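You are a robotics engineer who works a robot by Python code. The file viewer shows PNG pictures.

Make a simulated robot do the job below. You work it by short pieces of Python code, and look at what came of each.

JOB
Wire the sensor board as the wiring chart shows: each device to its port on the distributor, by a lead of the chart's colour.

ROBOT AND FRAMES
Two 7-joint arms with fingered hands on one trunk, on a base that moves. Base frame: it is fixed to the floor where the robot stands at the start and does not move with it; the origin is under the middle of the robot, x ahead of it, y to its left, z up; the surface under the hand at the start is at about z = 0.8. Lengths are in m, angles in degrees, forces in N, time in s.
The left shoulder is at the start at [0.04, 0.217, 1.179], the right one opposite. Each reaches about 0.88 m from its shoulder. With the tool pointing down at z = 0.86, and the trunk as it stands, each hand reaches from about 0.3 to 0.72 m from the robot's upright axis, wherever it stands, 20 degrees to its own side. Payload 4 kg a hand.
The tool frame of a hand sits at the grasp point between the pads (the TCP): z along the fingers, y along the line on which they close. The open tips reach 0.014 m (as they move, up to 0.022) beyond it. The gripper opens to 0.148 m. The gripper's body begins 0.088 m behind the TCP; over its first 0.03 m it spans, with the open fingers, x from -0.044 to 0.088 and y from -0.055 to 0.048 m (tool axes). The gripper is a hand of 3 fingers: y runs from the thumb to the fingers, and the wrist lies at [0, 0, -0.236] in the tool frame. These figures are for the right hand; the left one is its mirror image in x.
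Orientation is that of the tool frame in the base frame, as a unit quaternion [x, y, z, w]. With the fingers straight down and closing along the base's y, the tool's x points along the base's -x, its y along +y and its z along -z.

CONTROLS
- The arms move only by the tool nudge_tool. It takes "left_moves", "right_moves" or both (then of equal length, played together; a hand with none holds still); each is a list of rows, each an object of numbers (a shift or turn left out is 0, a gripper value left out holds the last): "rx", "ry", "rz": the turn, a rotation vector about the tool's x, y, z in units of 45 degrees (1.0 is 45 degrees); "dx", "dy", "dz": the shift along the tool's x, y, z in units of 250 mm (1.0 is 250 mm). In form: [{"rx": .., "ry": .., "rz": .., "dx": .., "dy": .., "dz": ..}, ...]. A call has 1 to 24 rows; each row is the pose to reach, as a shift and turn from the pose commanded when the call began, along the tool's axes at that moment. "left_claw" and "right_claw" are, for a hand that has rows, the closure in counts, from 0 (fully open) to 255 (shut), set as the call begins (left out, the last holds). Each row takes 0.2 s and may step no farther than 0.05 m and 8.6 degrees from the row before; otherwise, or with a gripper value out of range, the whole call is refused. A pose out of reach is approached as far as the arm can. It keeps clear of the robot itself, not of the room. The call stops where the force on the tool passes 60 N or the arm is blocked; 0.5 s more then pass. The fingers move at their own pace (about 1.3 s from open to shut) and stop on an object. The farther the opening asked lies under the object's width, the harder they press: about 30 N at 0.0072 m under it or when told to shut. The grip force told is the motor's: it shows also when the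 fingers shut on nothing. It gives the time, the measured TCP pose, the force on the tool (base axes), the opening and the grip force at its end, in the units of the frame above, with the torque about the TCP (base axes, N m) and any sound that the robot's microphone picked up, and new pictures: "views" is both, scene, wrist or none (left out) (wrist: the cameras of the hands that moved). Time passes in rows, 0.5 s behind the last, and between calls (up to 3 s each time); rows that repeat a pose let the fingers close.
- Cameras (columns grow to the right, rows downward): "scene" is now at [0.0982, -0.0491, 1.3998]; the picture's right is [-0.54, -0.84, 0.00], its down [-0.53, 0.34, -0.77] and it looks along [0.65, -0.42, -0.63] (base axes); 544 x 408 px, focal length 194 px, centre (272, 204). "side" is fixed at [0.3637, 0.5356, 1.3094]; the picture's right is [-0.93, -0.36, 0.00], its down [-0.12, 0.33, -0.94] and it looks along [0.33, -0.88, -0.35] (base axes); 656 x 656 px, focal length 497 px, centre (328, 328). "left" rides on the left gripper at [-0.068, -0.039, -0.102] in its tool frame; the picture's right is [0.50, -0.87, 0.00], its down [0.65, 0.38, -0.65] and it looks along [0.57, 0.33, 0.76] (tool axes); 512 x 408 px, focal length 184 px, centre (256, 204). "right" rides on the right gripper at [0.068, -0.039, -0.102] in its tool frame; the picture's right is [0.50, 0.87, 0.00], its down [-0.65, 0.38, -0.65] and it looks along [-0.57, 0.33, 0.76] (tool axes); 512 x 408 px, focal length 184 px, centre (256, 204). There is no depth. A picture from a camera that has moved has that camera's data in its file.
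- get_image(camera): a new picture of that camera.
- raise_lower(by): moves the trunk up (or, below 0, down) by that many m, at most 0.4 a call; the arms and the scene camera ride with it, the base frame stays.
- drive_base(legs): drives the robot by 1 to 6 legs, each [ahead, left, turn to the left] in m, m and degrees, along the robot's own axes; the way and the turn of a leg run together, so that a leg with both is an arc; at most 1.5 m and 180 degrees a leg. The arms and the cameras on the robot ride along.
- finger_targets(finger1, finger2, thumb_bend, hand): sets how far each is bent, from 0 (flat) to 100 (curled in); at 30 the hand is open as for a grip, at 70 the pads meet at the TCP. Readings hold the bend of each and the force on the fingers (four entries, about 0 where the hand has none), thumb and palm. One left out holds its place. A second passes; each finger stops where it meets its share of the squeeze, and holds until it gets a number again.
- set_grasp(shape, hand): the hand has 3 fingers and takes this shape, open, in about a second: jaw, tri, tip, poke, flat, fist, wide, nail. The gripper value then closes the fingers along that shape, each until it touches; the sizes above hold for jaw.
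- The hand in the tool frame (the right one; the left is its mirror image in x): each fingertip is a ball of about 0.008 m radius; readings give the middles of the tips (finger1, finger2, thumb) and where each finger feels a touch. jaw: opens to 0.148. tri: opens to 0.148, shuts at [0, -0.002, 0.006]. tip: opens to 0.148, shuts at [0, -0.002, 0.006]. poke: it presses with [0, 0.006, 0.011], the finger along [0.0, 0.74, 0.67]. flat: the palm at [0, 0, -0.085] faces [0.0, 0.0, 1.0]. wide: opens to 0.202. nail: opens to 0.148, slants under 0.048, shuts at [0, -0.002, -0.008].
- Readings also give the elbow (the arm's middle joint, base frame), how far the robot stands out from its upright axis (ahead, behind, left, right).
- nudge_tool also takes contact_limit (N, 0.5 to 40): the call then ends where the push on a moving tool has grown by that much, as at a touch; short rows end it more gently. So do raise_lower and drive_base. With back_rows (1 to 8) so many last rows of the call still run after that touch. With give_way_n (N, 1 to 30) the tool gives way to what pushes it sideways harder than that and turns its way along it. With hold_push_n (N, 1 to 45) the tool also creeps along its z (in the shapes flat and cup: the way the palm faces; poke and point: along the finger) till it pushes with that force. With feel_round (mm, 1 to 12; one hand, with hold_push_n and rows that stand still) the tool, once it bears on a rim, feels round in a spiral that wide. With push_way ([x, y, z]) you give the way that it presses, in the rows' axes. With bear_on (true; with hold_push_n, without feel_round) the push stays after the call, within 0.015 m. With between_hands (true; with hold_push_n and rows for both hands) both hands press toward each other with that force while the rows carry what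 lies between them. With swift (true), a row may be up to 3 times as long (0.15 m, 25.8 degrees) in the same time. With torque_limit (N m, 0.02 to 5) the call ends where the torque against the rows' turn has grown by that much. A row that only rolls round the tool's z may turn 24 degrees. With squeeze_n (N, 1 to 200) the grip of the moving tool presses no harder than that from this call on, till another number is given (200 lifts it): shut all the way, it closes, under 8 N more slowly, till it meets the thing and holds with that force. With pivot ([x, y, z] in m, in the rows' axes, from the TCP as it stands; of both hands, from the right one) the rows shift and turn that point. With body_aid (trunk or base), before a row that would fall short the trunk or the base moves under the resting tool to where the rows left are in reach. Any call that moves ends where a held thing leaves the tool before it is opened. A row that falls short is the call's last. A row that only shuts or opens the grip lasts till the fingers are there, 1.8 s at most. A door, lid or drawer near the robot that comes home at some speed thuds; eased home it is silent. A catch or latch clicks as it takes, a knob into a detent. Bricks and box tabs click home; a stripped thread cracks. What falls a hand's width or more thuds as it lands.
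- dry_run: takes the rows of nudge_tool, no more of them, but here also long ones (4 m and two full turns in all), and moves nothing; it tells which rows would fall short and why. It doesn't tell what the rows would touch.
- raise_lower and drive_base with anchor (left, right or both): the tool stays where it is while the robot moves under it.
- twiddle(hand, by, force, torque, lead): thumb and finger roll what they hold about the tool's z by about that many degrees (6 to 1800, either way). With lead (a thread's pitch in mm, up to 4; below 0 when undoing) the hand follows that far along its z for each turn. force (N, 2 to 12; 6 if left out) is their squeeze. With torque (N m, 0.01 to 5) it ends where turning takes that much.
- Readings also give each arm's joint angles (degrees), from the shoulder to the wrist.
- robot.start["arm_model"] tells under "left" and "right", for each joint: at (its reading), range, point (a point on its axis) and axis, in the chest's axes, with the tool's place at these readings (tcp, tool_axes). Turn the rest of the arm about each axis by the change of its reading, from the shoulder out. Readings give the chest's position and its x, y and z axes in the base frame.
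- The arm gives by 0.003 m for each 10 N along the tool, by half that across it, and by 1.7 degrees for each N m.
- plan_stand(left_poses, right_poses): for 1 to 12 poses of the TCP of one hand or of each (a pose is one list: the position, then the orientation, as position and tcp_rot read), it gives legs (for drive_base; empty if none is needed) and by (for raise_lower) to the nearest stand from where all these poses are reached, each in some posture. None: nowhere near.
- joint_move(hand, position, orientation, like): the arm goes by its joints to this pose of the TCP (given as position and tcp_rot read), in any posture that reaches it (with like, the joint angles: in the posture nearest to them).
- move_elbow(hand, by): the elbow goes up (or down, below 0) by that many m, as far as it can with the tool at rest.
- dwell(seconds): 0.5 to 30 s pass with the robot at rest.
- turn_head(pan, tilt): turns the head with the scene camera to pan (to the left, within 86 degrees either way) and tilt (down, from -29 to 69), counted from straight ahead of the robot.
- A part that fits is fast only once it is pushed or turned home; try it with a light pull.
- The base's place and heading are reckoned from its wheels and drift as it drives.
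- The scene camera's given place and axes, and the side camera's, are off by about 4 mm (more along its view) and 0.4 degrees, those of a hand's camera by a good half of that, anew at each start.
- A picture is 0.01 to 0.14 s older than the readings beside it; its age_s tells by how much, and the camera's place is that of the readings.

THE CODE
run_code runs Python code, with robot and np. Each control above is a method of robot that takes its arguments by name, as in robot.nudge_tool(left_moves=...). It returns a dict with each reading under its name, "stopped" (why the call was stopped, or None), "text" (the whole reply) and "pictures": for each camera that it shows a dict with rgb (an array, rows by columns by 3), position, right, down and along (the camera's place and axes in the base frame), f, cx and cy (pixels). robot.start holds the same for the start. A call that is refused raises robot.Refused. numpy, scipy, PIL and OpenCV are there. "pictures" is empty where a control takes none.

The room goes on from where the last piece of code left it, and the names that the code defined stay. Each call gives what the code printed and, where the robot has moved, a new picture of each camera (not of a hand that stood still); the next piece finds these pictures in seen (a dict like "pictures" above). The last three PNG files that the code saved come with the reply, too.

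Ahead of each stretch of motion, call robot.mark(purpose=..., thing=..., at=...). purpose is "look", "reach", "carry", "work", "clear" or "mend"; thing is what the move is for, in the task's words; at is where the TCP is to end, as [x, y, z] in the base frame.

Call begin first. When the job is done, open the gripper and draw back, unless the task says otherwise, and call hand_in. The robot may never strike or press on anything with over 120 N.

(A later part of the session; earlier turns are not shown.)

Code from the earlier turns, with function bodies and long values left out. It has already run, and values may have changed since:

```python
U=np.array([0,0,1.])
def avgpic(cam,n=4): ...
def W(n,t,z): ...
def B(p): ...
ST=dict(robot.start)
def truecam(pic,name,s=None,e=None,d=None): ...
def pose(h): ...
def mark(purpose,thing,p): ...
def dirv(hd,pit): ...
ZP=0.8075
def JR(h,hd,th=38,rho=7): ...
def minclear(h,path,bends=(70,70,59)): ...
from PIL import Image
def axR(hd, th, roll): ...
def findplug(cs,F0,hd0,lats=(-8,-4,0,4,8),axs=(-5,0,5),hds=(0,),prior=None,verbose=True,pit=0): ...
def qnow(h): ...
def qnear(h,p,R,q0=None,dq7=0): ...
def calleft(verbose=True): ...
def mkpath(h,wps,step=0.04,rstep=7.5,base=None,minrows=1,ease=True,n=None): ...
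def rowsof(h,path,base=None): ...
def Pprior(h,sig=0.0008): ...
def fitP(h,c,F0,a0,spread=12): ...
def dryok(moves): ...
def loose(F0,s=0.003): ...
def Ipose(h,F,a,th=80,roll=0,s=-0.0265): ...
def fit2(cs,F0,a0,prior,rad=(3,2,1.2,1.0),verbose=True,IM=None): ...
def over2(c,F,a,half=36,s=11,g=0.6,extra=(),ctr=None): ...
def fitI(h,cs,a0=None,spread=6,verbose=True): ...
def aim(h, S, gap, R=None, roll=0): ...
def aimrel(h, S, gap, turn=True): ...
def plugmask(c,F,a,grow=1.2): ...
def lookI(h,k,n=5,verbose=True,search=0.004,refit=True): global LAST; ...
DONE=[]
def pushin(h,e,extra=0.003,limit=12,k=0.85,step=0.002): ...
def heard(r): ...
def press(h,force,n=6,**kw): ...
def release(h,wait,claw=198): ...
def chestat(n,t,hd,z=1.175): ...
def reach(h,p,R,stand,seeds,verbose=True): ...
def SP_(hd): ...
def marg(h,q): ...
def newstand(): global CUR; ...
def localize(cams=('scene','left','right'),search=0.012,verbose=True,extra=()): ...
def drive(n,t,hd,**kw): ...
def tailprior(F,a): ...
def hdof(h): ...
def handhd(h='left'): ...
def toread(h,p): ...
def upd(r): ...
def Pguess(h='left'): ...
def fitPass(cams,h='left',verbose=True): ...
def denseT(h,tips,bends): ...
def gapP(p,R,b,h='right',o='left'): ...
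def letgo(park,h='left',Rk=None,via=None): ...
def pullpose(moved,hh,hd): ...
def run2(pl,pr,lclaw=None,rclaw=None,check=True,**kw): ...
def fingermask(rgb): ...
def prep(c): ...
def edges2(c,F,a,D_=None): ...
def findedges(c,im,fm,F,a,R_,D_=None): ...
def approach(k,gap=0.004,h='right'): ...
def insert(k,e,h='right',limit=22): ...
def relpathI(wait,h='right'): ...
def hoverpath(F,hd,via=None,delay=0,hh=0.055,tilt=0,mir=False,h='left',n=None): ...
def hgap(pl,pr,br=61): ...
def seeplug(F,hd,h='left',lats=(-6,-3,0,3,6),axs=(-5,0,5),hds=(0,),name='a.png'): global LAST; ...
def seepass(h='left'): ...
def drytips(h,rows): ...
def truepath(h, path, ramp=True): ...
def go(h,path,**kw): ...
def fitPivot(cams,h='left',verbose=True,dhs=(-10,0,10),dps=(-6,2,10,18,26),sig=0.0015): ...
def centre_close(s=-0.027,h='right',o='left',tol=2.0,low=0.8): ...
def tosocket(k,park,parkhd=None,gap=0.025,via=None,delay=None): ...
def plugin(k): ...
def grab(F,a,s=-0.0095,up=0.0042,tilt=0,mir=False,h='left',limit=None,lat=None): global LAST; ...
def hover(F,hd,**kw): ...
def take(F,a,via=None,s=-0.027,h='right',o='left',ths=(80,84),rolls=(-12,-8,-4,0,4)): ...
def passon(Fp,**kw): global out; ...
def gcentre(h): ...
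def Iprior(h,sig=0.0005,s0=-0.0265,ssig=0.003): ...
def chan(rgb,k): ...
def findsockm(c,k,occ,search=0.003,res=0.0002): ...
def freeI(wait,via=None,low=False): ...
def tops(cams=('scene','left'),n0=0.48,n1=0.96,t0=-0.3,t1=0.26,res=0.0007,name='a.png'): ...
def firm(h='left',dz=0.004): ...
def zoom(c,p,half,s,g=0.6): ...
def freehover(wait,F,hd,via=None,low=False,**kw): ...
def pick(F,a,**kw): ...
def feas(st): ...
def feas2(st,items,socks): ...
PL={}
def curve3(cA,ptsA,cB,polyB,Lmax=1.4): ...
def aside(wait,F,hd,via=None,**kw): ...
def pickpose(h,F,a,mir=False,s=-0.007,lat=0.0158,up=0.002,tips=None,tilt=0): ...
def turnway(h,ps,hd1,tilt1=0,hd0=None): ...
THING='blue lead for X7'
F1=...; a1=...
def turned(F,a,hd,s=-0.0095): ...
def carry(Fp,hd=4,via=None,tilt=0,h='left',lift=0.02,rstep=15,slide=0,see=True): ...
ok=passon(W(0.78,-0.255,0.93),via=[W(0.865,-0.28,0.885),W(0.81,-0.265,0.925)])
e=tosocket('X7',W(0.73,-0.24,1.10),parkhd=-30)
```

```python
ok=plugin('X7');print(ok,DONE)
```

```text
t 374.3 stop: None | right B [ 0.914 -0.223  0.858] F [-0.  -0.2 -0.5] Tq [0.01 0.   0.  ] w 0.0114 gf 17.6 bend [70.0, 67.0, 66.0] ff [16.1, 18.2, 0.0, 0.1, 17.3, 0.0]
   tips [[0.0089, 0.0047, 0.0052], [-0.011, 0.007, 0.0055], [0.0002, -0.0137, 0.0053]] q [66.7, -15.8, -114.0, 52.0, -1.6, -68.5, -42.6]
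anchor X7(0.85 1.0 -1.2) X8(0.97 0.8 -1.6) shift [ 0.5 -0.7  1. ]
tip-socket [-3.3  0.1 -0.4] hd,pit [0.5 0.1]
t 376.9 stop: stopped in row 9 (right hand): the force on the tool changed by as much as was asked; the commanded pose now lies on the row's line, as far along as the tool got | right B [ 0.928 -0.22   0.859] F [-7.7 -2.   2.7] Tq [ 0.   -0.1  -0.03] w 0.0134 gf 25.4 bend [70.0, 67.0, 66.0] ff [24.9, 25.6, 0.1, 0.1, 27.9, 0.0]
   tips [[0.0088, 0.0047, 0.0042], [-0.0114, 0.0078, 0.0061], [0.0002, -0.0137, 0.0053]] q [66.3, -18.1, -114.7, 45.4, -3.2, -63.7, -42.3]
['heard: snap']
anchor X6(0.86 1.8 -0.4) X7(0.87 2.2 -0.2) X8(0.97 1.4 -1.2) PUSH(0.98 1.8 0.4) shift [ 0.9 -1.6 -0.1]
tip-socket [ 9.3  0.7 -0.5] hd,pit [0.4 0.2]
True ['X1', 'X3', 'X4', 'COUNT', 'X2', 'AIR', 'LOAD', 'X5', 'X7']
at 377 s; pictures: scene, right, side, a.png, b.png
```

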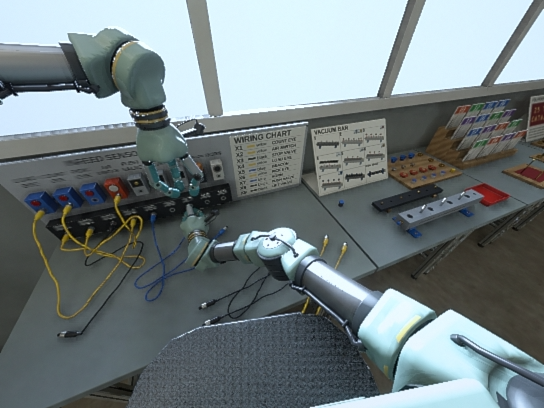

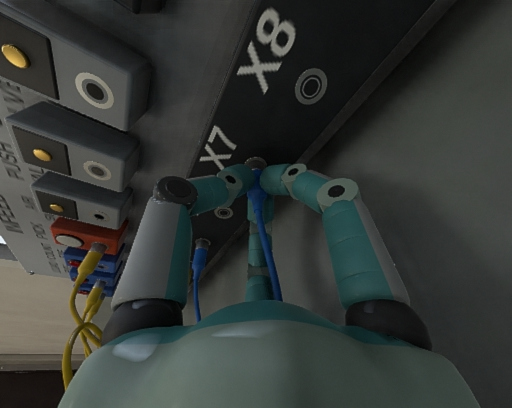

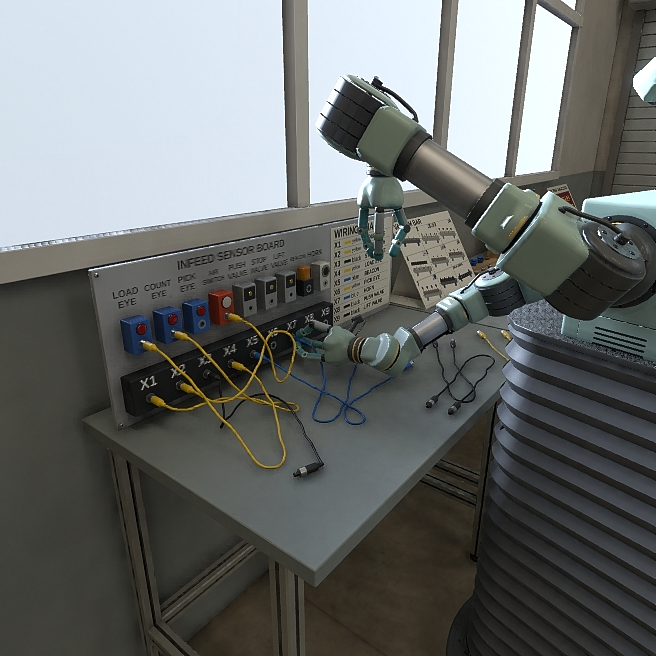

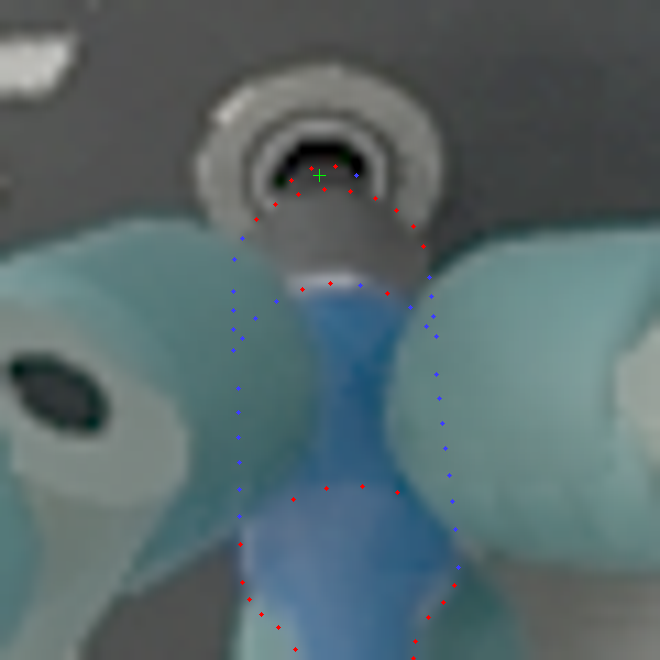

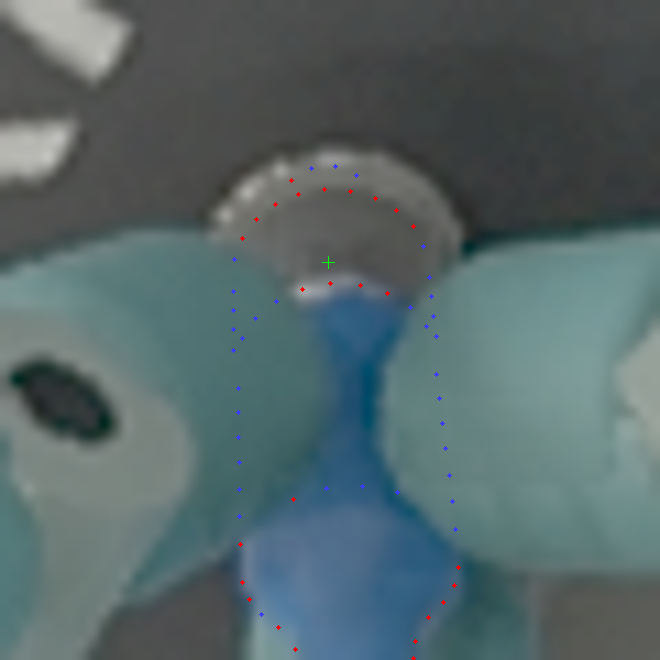

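```python
cs=truecam(avgpic('side',4),'side')
o=findplug([cs],W(0.728,-0.535,ZP),-58,lats=(-8,0,8),axs=(-8,0,8));print(o and B(o[0]))
Image.fromarray(over2(cs,o[0],o[1],30,10,0.5)).save('c.png')
F=W(0.728,-0.535,ZP) if np.linalg.norm(o[0]-W(0.728,-0.535,ZP))>0.02 else (o[0]+W(0.728,-0.535,ZP))/2;hd=-58
THING='black lead for X9'
r=freehover((W(0.72,-0.76,1.03),axR(-10,80,0)),F,hd,via=[(W(0.80,-0.33,0.965),axR(3,80,0)),(W(0.765,-0.55,1.015),axR(0,80,0))])
if r and not r['stopped']:F1,a1=seeplug(F,hd)
```

```text
fit F [ 0.729 -0.537  0.808] hd -58.5 pit 0.6 k 0.96 score 44.5/49 sd [0.7 2.5 0.8] [1.6 1. ] prior [0.  0.5 0.5]
[ 0.729 -0.537  0.808]
cmd corr [-0.8  1.   0.8]
delay 13 23 22 {'dist': 213.4, 'dev': 173.0, 'plate': 205.2, 'table': 65.9}
t 382.9 stop: None | left B [ 0.733 -0.523  0.872] F [0.3 0.2 0.4] Tq [0.01 0.   0.  ] w 0.0232 gf 0.1 bend [69.0, 69.0, 57.0] ff [0.0, 0.0, 0.1, 0.0, 0.0, 0.0]
   tips [[-0.0077, 0.0055, 0.006], [0.0086, 0.0052, 0.0067], [0.0002, -0.0321, 0.0061]] q [93.8, -17.1, -114.1, 40.2, -95.1, 91.3, -107.3]
t 382.9 stop: None | right B [ 0.721 -0.761  1.03 ] F [ 0.3  0.8 -0.2] Tq [ 0.01  0.03 -0.01] w 0.034 gf 0.0 bend [61.0, 61.0, 61.0] ff [0.0, 0.0, 0.0, 0.0, 0.1, 0.0]
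   tips [[0.0221, 0.0117, 0.0061], [-0.0219, 0.0118, 0.0061], [0.0, -0.0254, 0.0055]] q [92.0, 72.0, -108.0, 120.5, 6.0, -51.9, -66.4]
[]
fit F [ 727.5 -536.8  807.4] hd -56.5 pit 0.5 score 54.1/68 sd [0.1 0.3 0.7] [0.4 0.9] prior [-0.1  0.4]
at 383 s; pictures: scene, right, left, side, c.png, a.png
```

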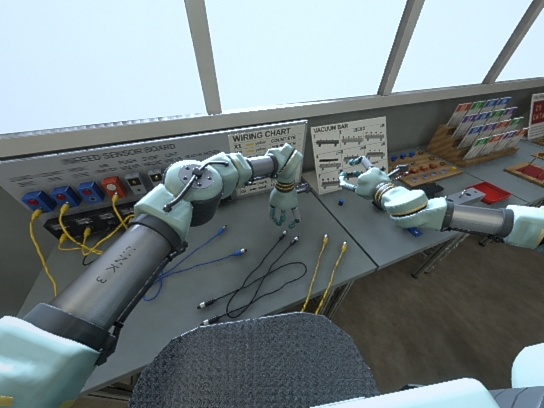

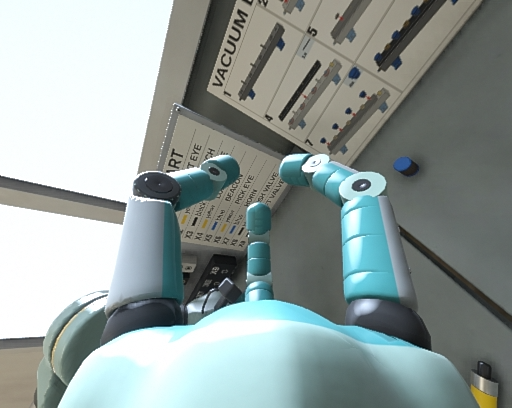

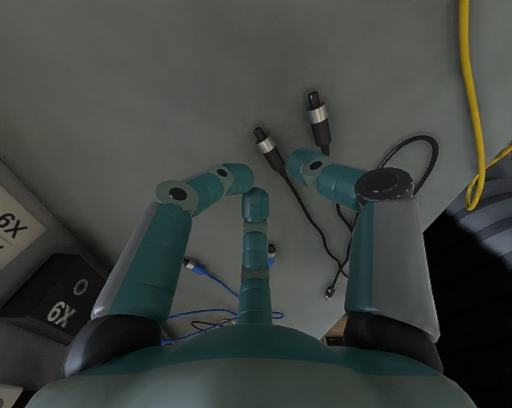

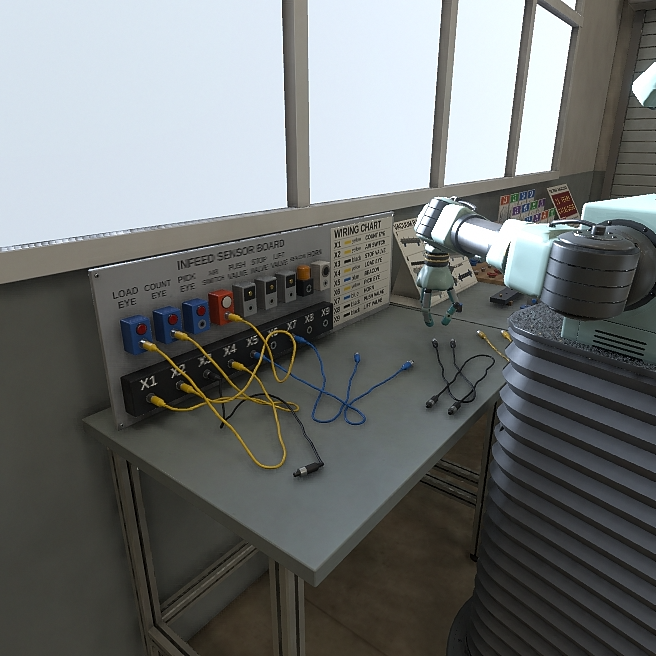

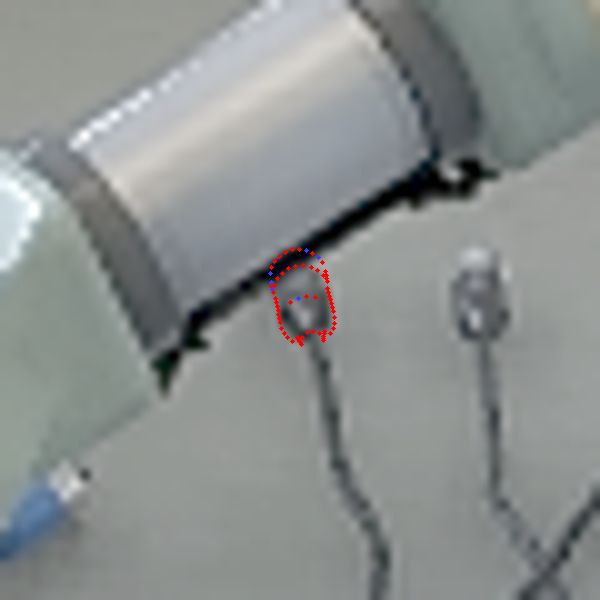

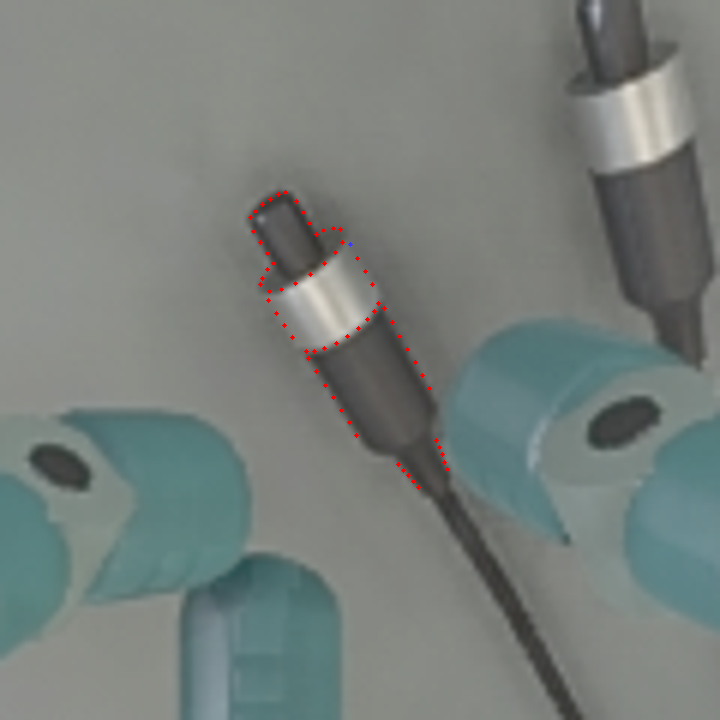

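```python
tops(('scene','side'),0.44,0.96,-0.75,-0.05,res=0.001,name='t1.png')
ok=pick(F1,a1,up=0.0046)
```

```text
cmd corr [-0.1 -0.3  0.3]
t 384.2 stop: None | left B [ 0.733 -0.52   0.819] F [-0.4 -0.1  0.3] Tq [ 0.02 -0.02  0.  ] w 0.0232 gf 0.0 bend [69.0, 69.0, 57.0] ff [0.0, 0.1, 0.0, 0.0, 0.1, 0.1]
   tips [[-0.0077, 0.0055, 0.006], [0.0086, 0.0052, 0.0067], [0.0002, -0.0321, 0.0061]] q [87.9, -18.7, -115.9, 35.9, -96.3, 88.0, -106.1]
t 385.5 stop: None | left B [ 0.733 -0.52   0.819] F [-0.3 -0.4  0.9] Tq [0.01 0.01 0.01] w 0.012 gf 6.0 bend [68.0, 68.0, 66.0] ff [2.5, 2.8, 0.0, 0.0, 5.5, 0.0]
   tips [[-0.0092, 0.0071, 0.0054], [0.0071, 0.0068, 0.0058], [0.0001, -0.0182, 0.0081]] q [87.9, -18.6, -115.9, 36.0, -96.3, 88.0, -106.1]
[[-0.0088, 0.0003, 0.0082], [0.0076, 0.0012, 0.0085], [0.0, -0.013, 0.0089]]
pick True
at 386 s; pictures: scene, left, side, t1.png, b.png
```

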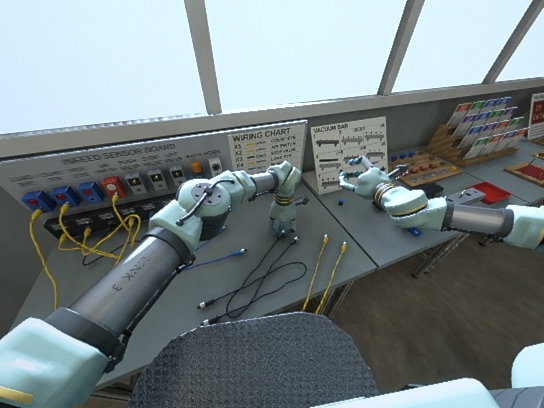

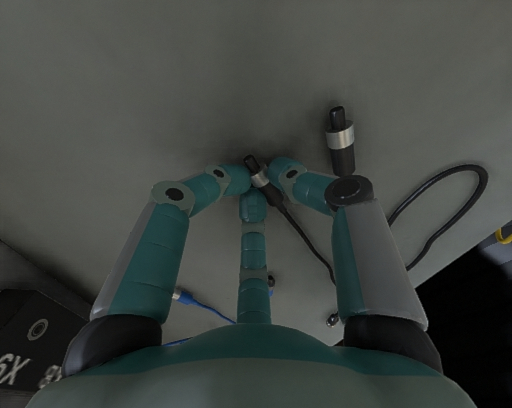

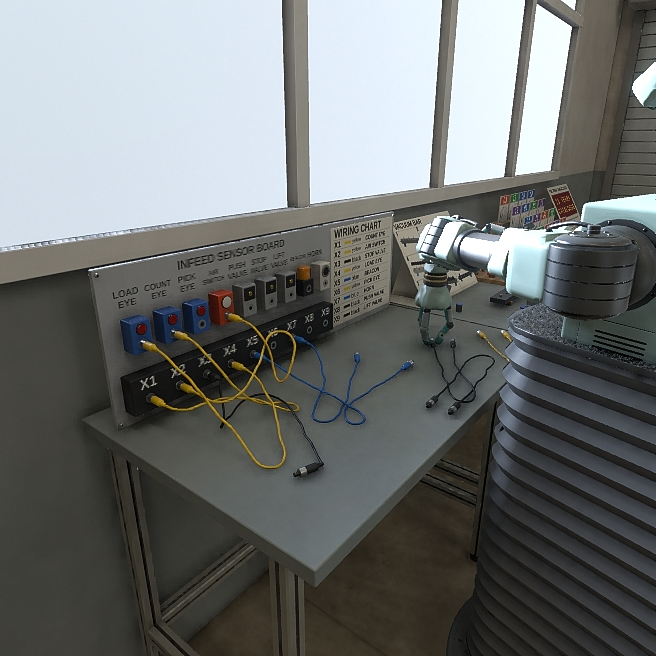

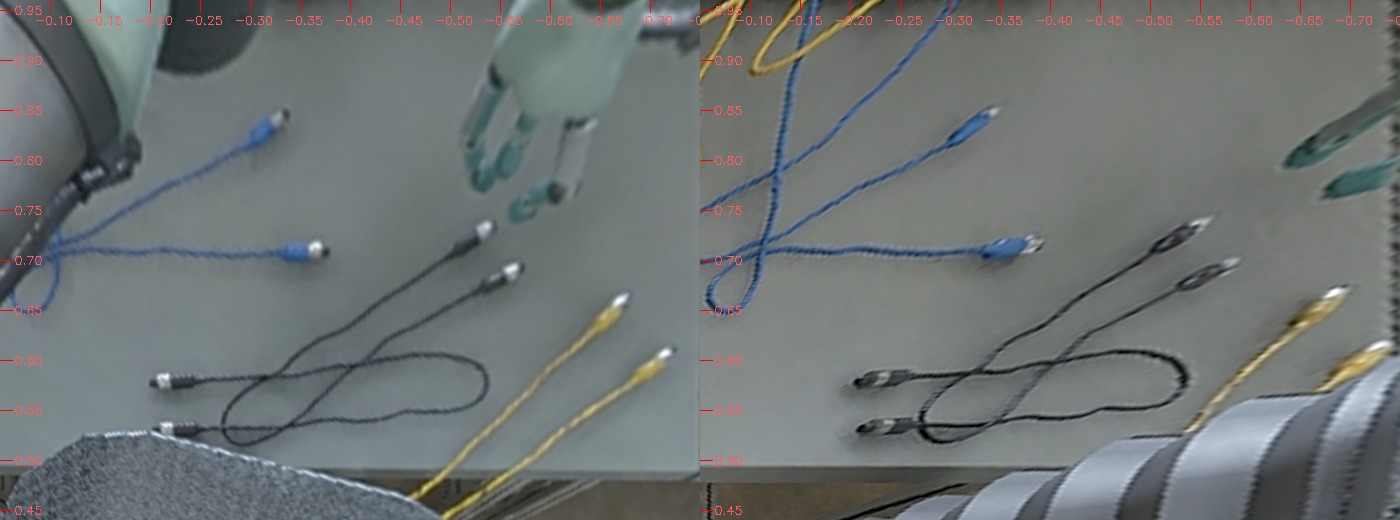

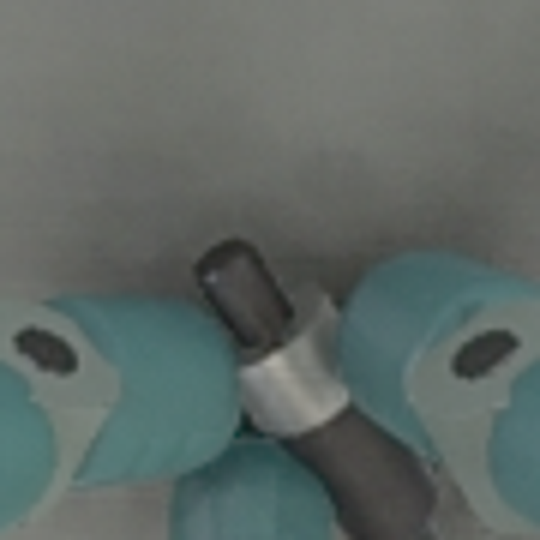

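```python
ok=passon(W(0.77,-0.475,0.93),hd=2);print(ok)
```

```text
rows 11 hand gap 100 {'dist': 173.4, 'dev': 157.6, 'plate': 139.5, 'table': 17.6}
cmd corr [ 0.1  0.2 -0.3]
t 388.2 stop: None | left B [ 0.762 -0.469  0.939] F [-0.2 -0.1 -0.4] Tq [ 0.04 -0.01  0.02] w 0.0112 gf 7.8 bend [68.0, 68.0, 66.0] ff [4.2, 3.5, 0.0, 0.0, 7.4, 0.0]
   tips [[-0.0092, 0.0071, 0.0054], [0.0071, 0.0068, 0.0058], [0.0002, -0.0181, 0.0072]] q [102.0, -7.0, -112.0, 51.3, -94.4, 95.1, -48.9]
[[-0.0088, 0.0011, 0.0097], [0.0086, 0.0009, 0.009], [-0.0003, -0.0116, 0.0084]] []
fit F [ 772.1 -474.1  930.2] hd 0.2 pit 5.4 score 25.8/68 sd [0.5 0.5 1.1] [0.4 1.3] prior [-0.3 -0.4  1.4 -0.7]
[[-1.1, 13.1, 3.8], [-17.4, 12.3, 4.9], [-9.9, -12.4, 3.0]]
th,roll (80, -4) rows 12 gap 3.0 (np.float64(-1.1), 40, 64)
cmd corr [ 0.1 -0.3  1. ]
t 391.7 stop: None | right B [ 0.739 -0.474  0.926] F [-0.4 -0.   0.2] Tq [ 0.    0.   -0.03] w 0.034 gf 0.2 bend [61.0, 61.0, 61.0] ff [0.0, 0.0, 0.0, 0.0, 0.0, 0.0]
   tips [[0.0221, 0.0117, 0.0061], [-0.0219, 0.0118, 0.0061], [0.0, -0.0254, 0.0055]] q [63.6, 35.0, -102.5, 122.5, -4.4, -94.5, -48.1]
fit F [ 770.4 -475.2  929.5] hd 0.7 pit 5.4 score 23.7/72 sd [1.5 0.4 0.5] [1.  0.8] prior [-0.2 -0.1  1.4 -0. ]
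[[-26.4, -19.8, -13.8], [-25.3, 24.2, -11.2], [-21.0, -0.1, 24.3]] mean [-24.2   1.4   0.6]
t 392.2 stop: None | right B [ 0.737 -0.476  0.926] F [-0.4  0.3 -0.2] Tq [0.01 0.03 0.  ] w 0.034 gf 0.0 bend [61.0, 61.0, 61.0] ff [0.0, 0.0, 0.0, 0.0, 0.0, 0.0]
   tips [[0.0221, 0.0117, 0.0061], [-0.0219, 0.0118, 0.0061], [0.0, -0.0254, 0.0055]] q [63.4, 35.4, -102.6, 123.0, -4.6, -94.6, -48.1]
fit F [ 769.9 -477.1  931.2] hd -2.5 pit 8.5 score 23.1/72 sd [1.4 0.5 0.6] [1.2 0.9] prior [0.1 0.6 0.7 0.1]
[[-30.1, -21.7, -13.6], [-31.4, 22.2, -10.7], [-23.8, -2.0, 24.3]] mean [-28.4  -0.5   0.8]
t 394.0 stop: None | right B [ 0.737 -0.476  0.927] F [ 1.4 -0.1  0.7] Tq [ 0.01 -0.03  0.  ] w 0.0116 gf 17.8 bend [69.0, 67.0, 67.0] ff [13.9, 16.4, 0.0, 0.1, 16.7, 0.0]
   tips [[0.0104, 0.006, 0.0052], [-0.0123, 0.0078, 0.0053], [0.0003, -0.0112, 0.0048]] q [63.4, 35.4, -102.6, 122.9, -4.7, -94.6, -48.1]
[[0.004, 0.0037, 0.0046], [-0.0071, 0.0053, 0.0043], [-0.0009, -0.0069, 0.0065]]
t 394.0 stop: None | left B [ 0.762 -0.469  0.939] F [-1.4  0.4 -1.3] Tq [ 0.03  0.01 -0.04] w 0.0107 gf 7.2 bend [68.0, 68.0, 66.0] ff [3.6, 4.0, 0.0, 0.0, 6.7, 0.1]
   tips [[-0.0092, 0.0071, 0.0054], [0.009, 0.007, 0.0069], [0.0002, -0.0181, 0.0072]] q [101.8, -7.1, -112.1, 51.3, -94.5, 94.9, -48.8]
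tip radii [12.  14.6 11.2]
True
at 394 s; pictures: scene, right, left, side, c.png, a.png
```

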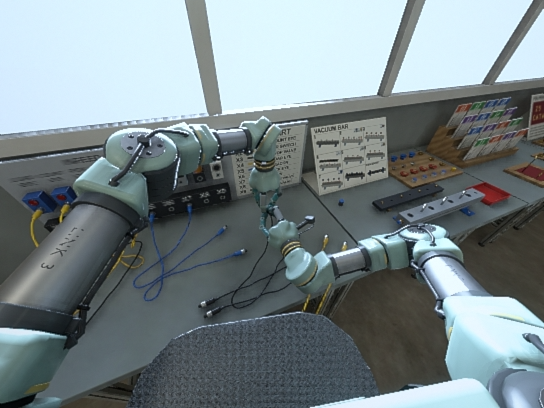

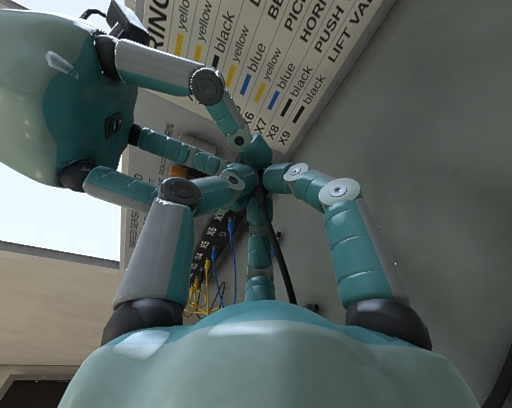

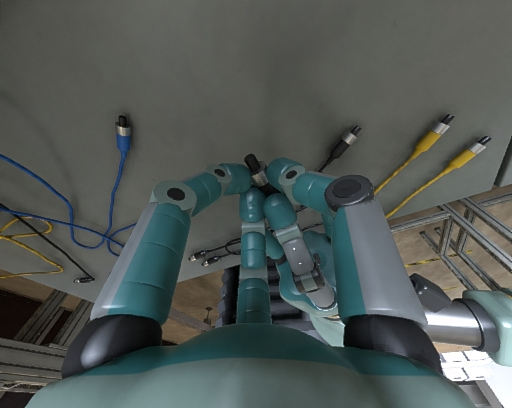

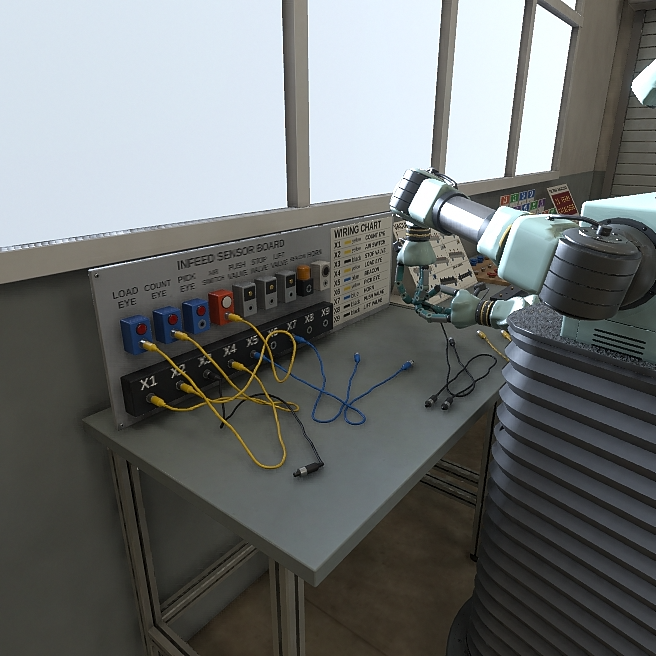

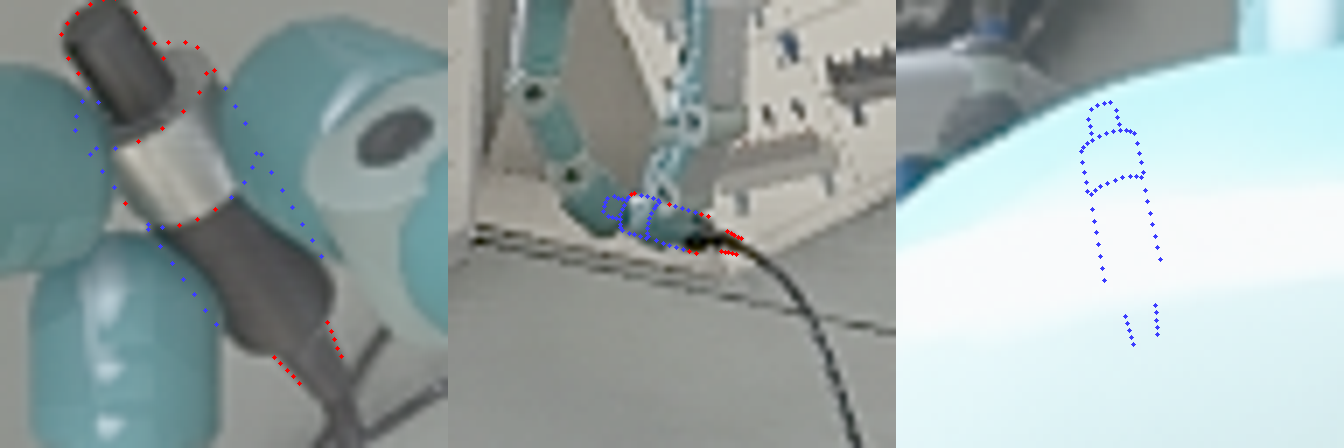

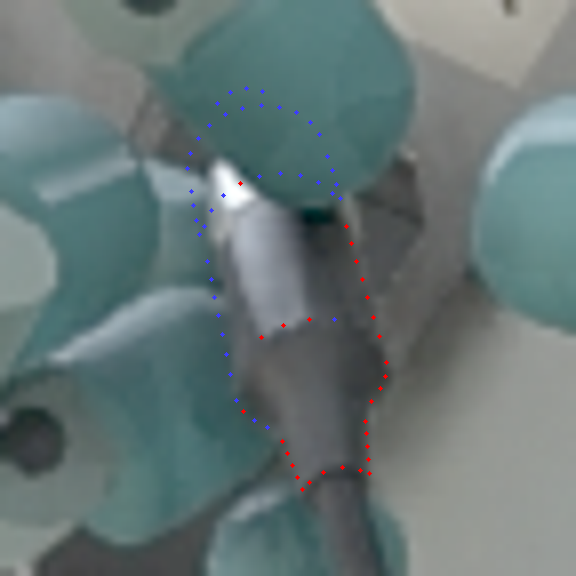

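```python
Rr=axR(0,80,0)
e=tosocket('X9',W(0.75,-0.31,1.11),parkhd=-40,via=[(W(0.815,-0.505,0.905),Rr),(W(0.862,-0.44,0.882),Rr)]);print(e)
```

```text
t 395.9 stop: stopped in row 3 (left hand): the held thing left the tool; the commanded pose is now the measured one | left B [ 0.764 -0.468  0.944] F [-0.3 -0.2  0. ] Tq [0.02 0.03 0.02] w 0.0238 gf 0.1 bend [69.0, 69.0, 57.0] ff [0.0, 0.0, 0.1, 0.0, 0.0, 0.0]
   tips [[-0.0075, 0.0048, 0.0059], [0.0075, 0.0049, 0.0052], [-0.0005, -0.0324, 0.0064]] q [102.3, -6.8, -112.1, 51.1, -94.2, 95.4, -49.5]
fit F [ 771.3 -475.9  925.6] hd -2.7 pit 1.7 score 22.4/72 sd [0.8 0.2 0.3] [0.7 0.6] prior [-0.4 -1.  -0.5]
  in tool: F [-0.  -1.  33.6] a [ 0.039 -0.084  0.996] tip [ 0.3 -1.8 43.2]
cmd corr [ 0.4 -0.   0. ]
delay 2 gap 11 {'dist': 51.8, 'dev': 88.5, 'plate': 87.8, 'table': 26.9}
t 399.7 stop: None | left B [ 0.75  -0.309  1.11 ] F [ 0.2 -0.2 -0.3] Tq [ 0.04 -0.02  0.01] w 0.0236 gf 0.1 bend [69.0, 69.0, 57.0] ff [0.0, 0.0, 0.0, 0.1, 0.0, 0.1]
   tips [[-0.0075, 0.0048, 0.0059], [0.009, 0.0048, 0.0056], [-0.0005, -0.0324, 0.0064]] q [123.6, 17.3, -110.9, 78.3, -91.1, 106.5, -95.5]
t 399.7 stop: None | right B [ 0.89  -0.354  0.863] F [0.  0.2 0.1] Tq [0.02 0.02 0.  ] w 0.0106 gf 17.4 bend [69.0, 66.0, 68.0] ff [14.6, 19.8, 0.1, 0.0, 15.8, 0.0]
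   tips [[0.0098, 0.007, 0.0055], [-0.0124, 0.0091, 0.0063], [0.0001, -0.0094, 0.0047]] q [65.6, 7.2, -104.5, 77.9, -7.7, -72.7, -44.9]
fit F [ 924.7 -351.3  860.9] hd 0.6 pit 0.0 score 23.5/72 sd [0.7 0.2 0.3] [0.5 0.5] prior [ 0.2 -0.2 -0.6]
  in tool: F [-0.9 -0.1 33.8] a [ 0.027 -0.086  0.996] tip [-0.6 -1.  43.3]
anchor X9(0.93 0.8 -0.6) BEACON(0.95 0.8 0.2) HORN(0.99 0.6 0.0) shift [ 0.8 -0.4  0.3]
tip-socket [-23.6   0.6   0.5] hd,pit [0.6 0. ]
[-23.635   0.597   0.458]
at 400 s; pictures: scene, right, left, side, c.png, b.png
```

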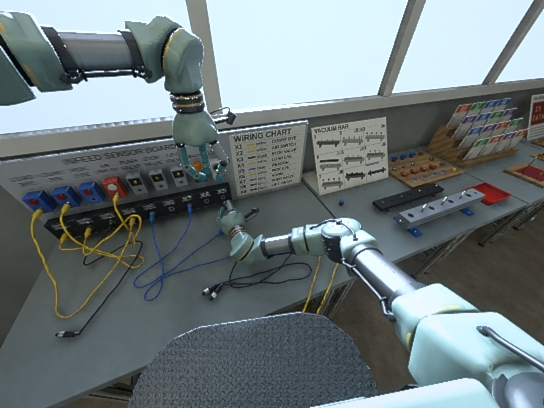

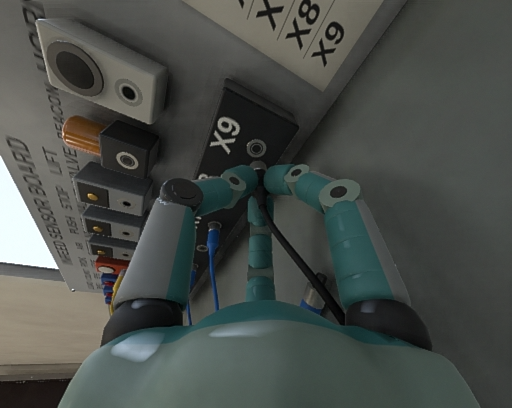

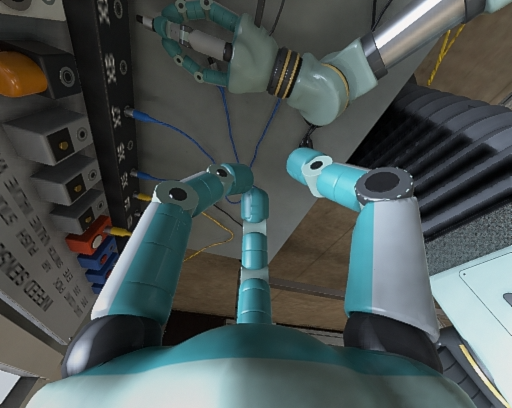

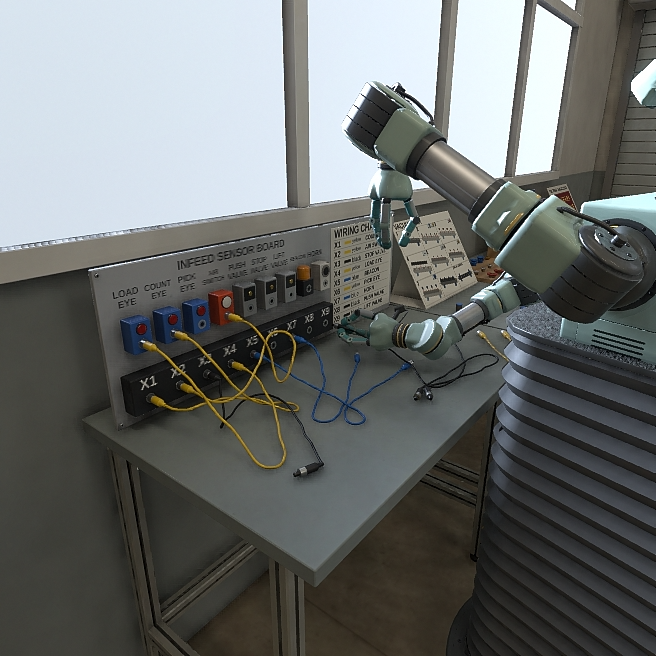

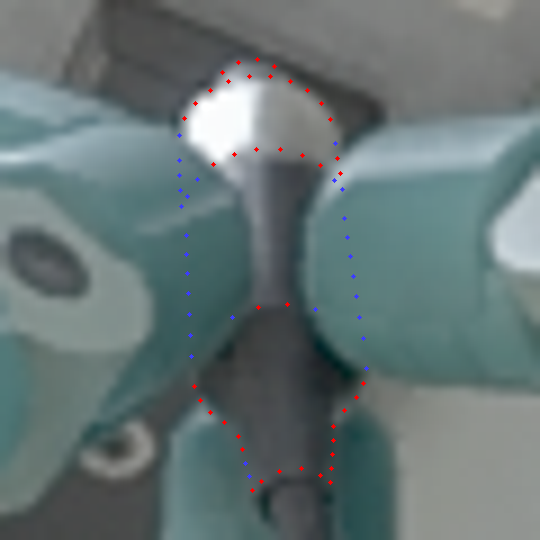

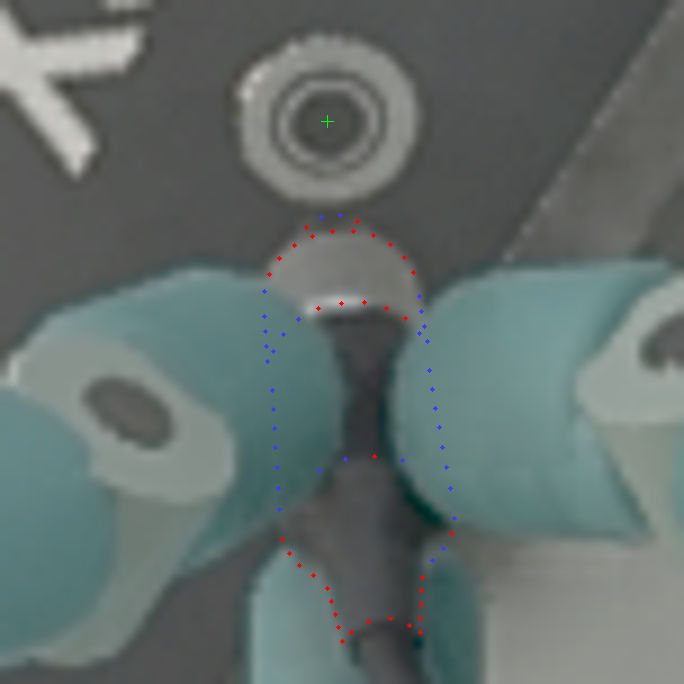

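```python
ok=plugin('X9');print(ok,DONE)
```

```text
t 400.9 stop: None | right B [ 0.91  -0.354  0.863] F [-0.6  0.2  0. ] Tq [-0.    0.01 -0.02] w 0.0106 gf 17.7 bend [68.0, 66.0, 68.0] ff [14.5, 19.9, 0.1, 0.1, 15.5, 0.1]
   tips [[0.0098, 0.007, 0.0055], [-0.0124, 0.0091, 0.0063], [0.0001, -0.0094, 0.0047]] q [66.2, 4.8, -104.6, 71.9, -8.3, -68.9, -44.5]
anchor X9(0.91 0.8 -1.4) BEACON(0.94 1.4 0.2) HORN(0.97 1.0 0.2) shift [1.7 0.1 0.8]
tip-socket [-4.   0.2  0.3] hd,pit [ 0.  -0.1]
t 403.5 stop: None | right B [ 0.926 -0.354  0.863] F [-20.   -1.6   1.6] Tq [0.   0.03 0.  ] w 0.0119 gf 24.7 bend [69.0, 67.0, 68.0] ff [24.7, 27.1, 0.0, 0.1, 28.4, 0.1]
   tips [[0.0094, 0.007, 0.0041], [-0.0119, 0.0097, 0.0052], [-0.0003, -0.01, 0.0039]] q [66.8, 2.6, -105.2, 65.8, -9.7, -64.1, -43.8]
['heard: snap']
anchor X8(0.90 0.4 0.4) BEACON(0.94 0.4 1.0) HORN(0.94 0.4 1.0) shift [ 0.4 -0.  -0.7]
tip-socket [11.2  0.2 -0.4] hd,pit [ 0.4 -0.2]
True ['X1', 'X3', 'X4', 'COUNT', 'X2', 'AIR', 'LOAD', 'X5', 'X7', 'X9']
at 404 s; pictures: scene, right, side, a.png, b.png
```

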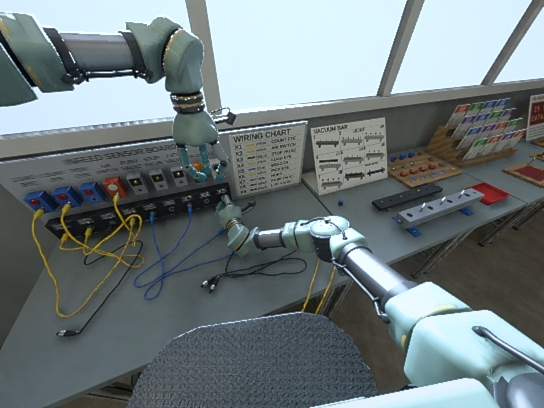

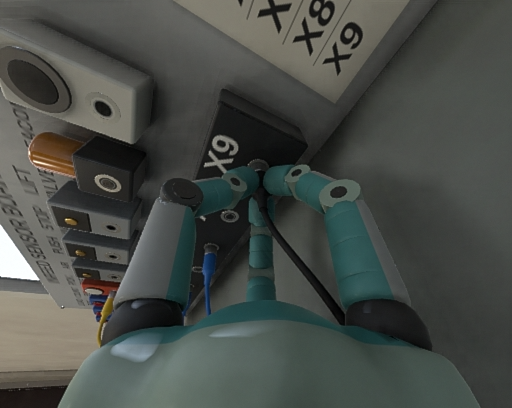

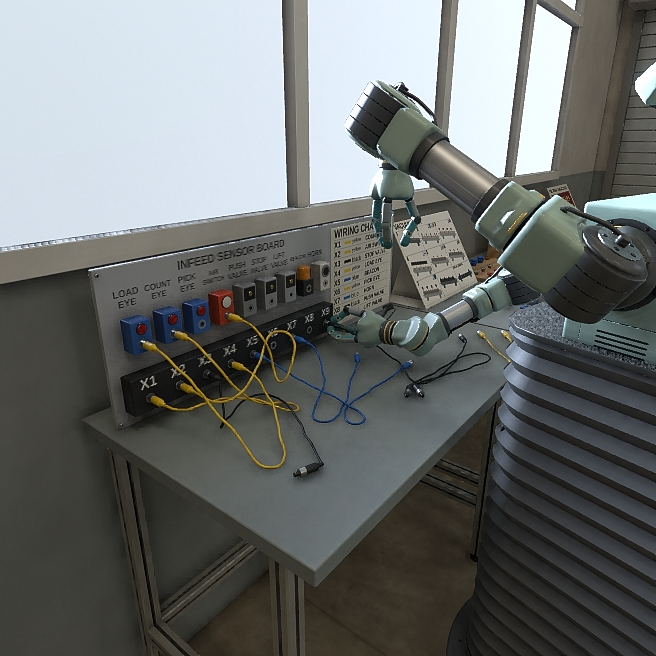

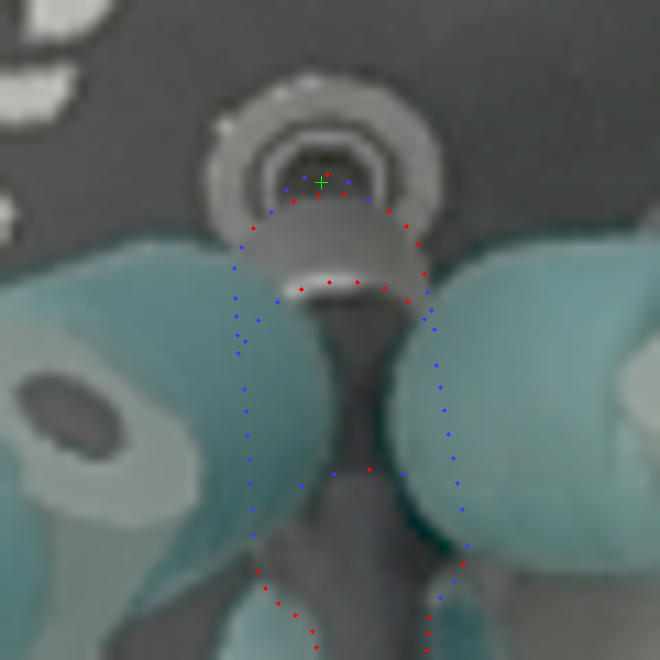

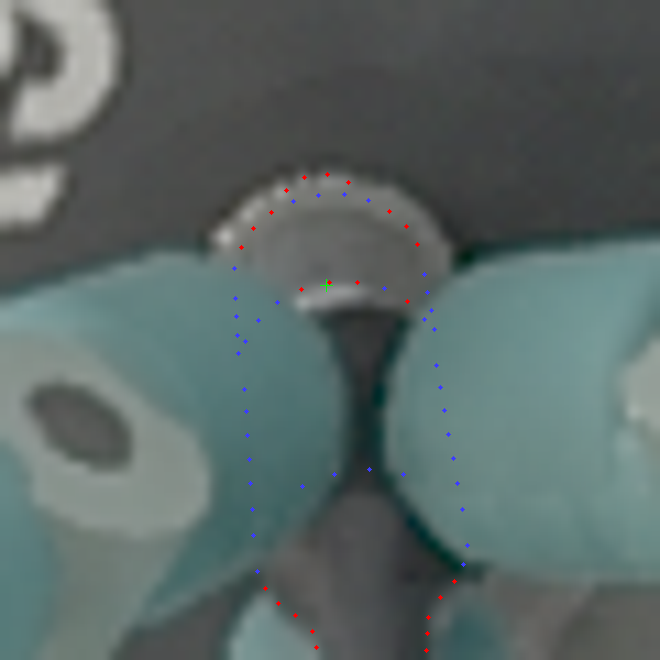

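```python
r=freeI((W(0.77,-0.60,1.02),axR(0,80,0)),via=[(W(0.80,-0.45,0.96),axR(0,80,0))])
tops(('scene','left'),0.46,0.96,-0.66,-0.02,res=0.0009,name='t1.png')
```

```text
cmd corr [-5.7 -0.7  2.4]
t 407.8 stop: None | right B [ 0.771 -0.6    1.019] F [ 0.5 -0.3  0.5] Tq [ 0.   -0.01  0.01] w 0.0344 gf 0.1 bend [61.0, 61.0, 61.0] ff [0.1, 0.0, 0.0, 0.0, 0.0, 0.0]
   tips [[0.0211, 0.0122, 0.0055], [-0.0214, 0.0122, 0.0071], [0.0002, -0.0249, 0.0056]] q [83.3, 53.4, -100.3, 123.5, 10.5, -67.0, -65.0]
hand gap 114 []
at 408 s; pictures: scene, right, side, t1.png
```

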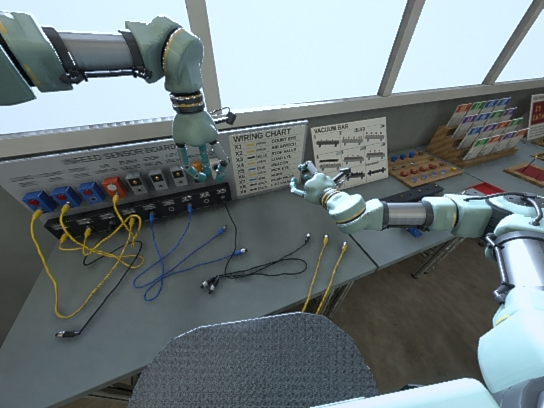

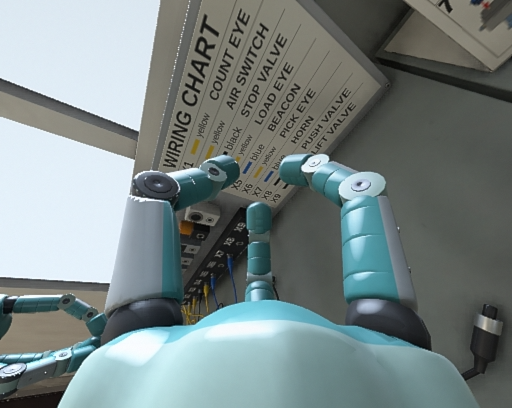

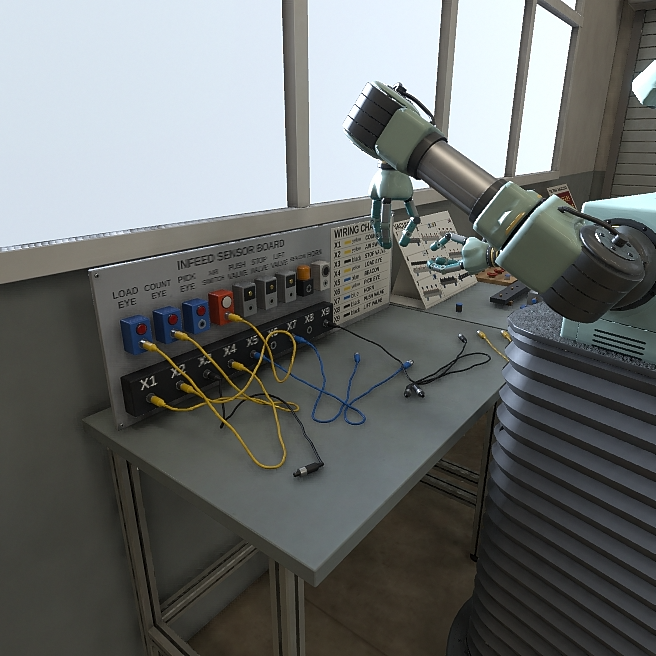

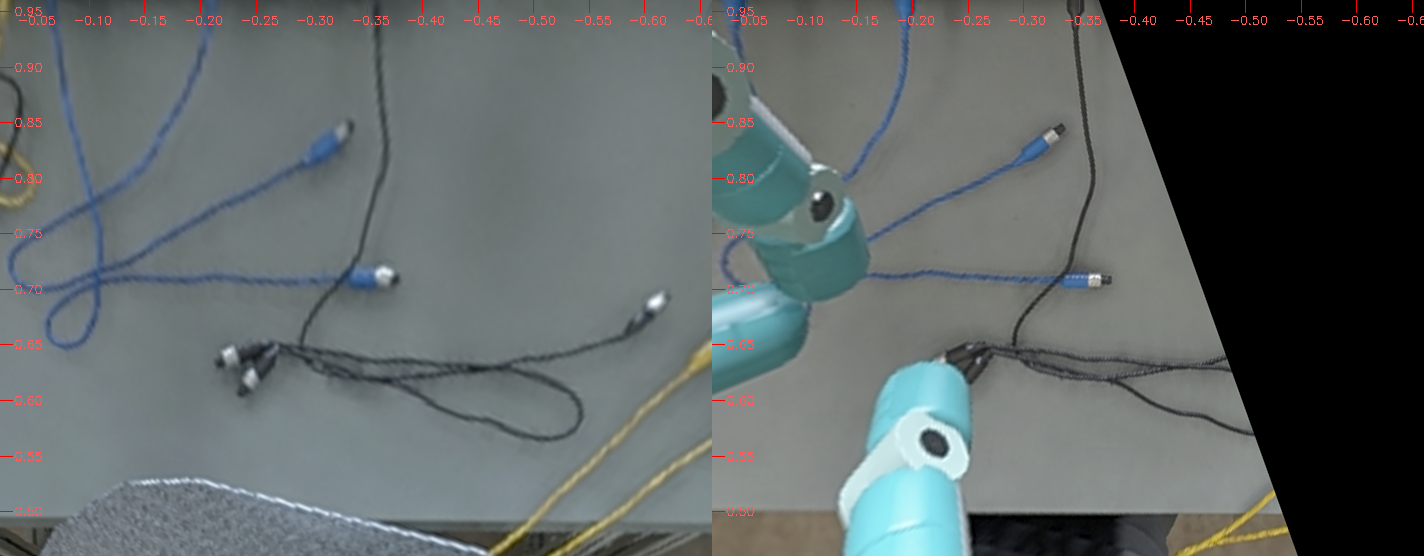

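```python
cl=truecam(avgpic('left',6),'left');cs=truecam(avgpic('side',6),'side');cc=truecam(avgpic('scene',6),'scene')
P0=W(0.635,-0.33,0.805)
Image.fromarray(np.hstack([zoom(cl,P0,50,7,0.5),zoom(cs,P0,35,10,0.5)])).save('a.png')
Image.fromarray(zoom(cc,W(0.63,-0.39,0.805),60,9,0.5)).save('b.png')
o=findplug([cl,cs],W(0.838,-0.33,ZP),-53);PL['B1n']=o
```

```text
fit F [ 0.841 -0.329  0.808] hd -51.9 pit -0.4 k 1.00 score 87.2/102 sd [0.3 0.2 0.5] [0.7 1. ] prior [ 0.1 -0.3  1. ]
at 408 s; pictures: a.png, b.png
```

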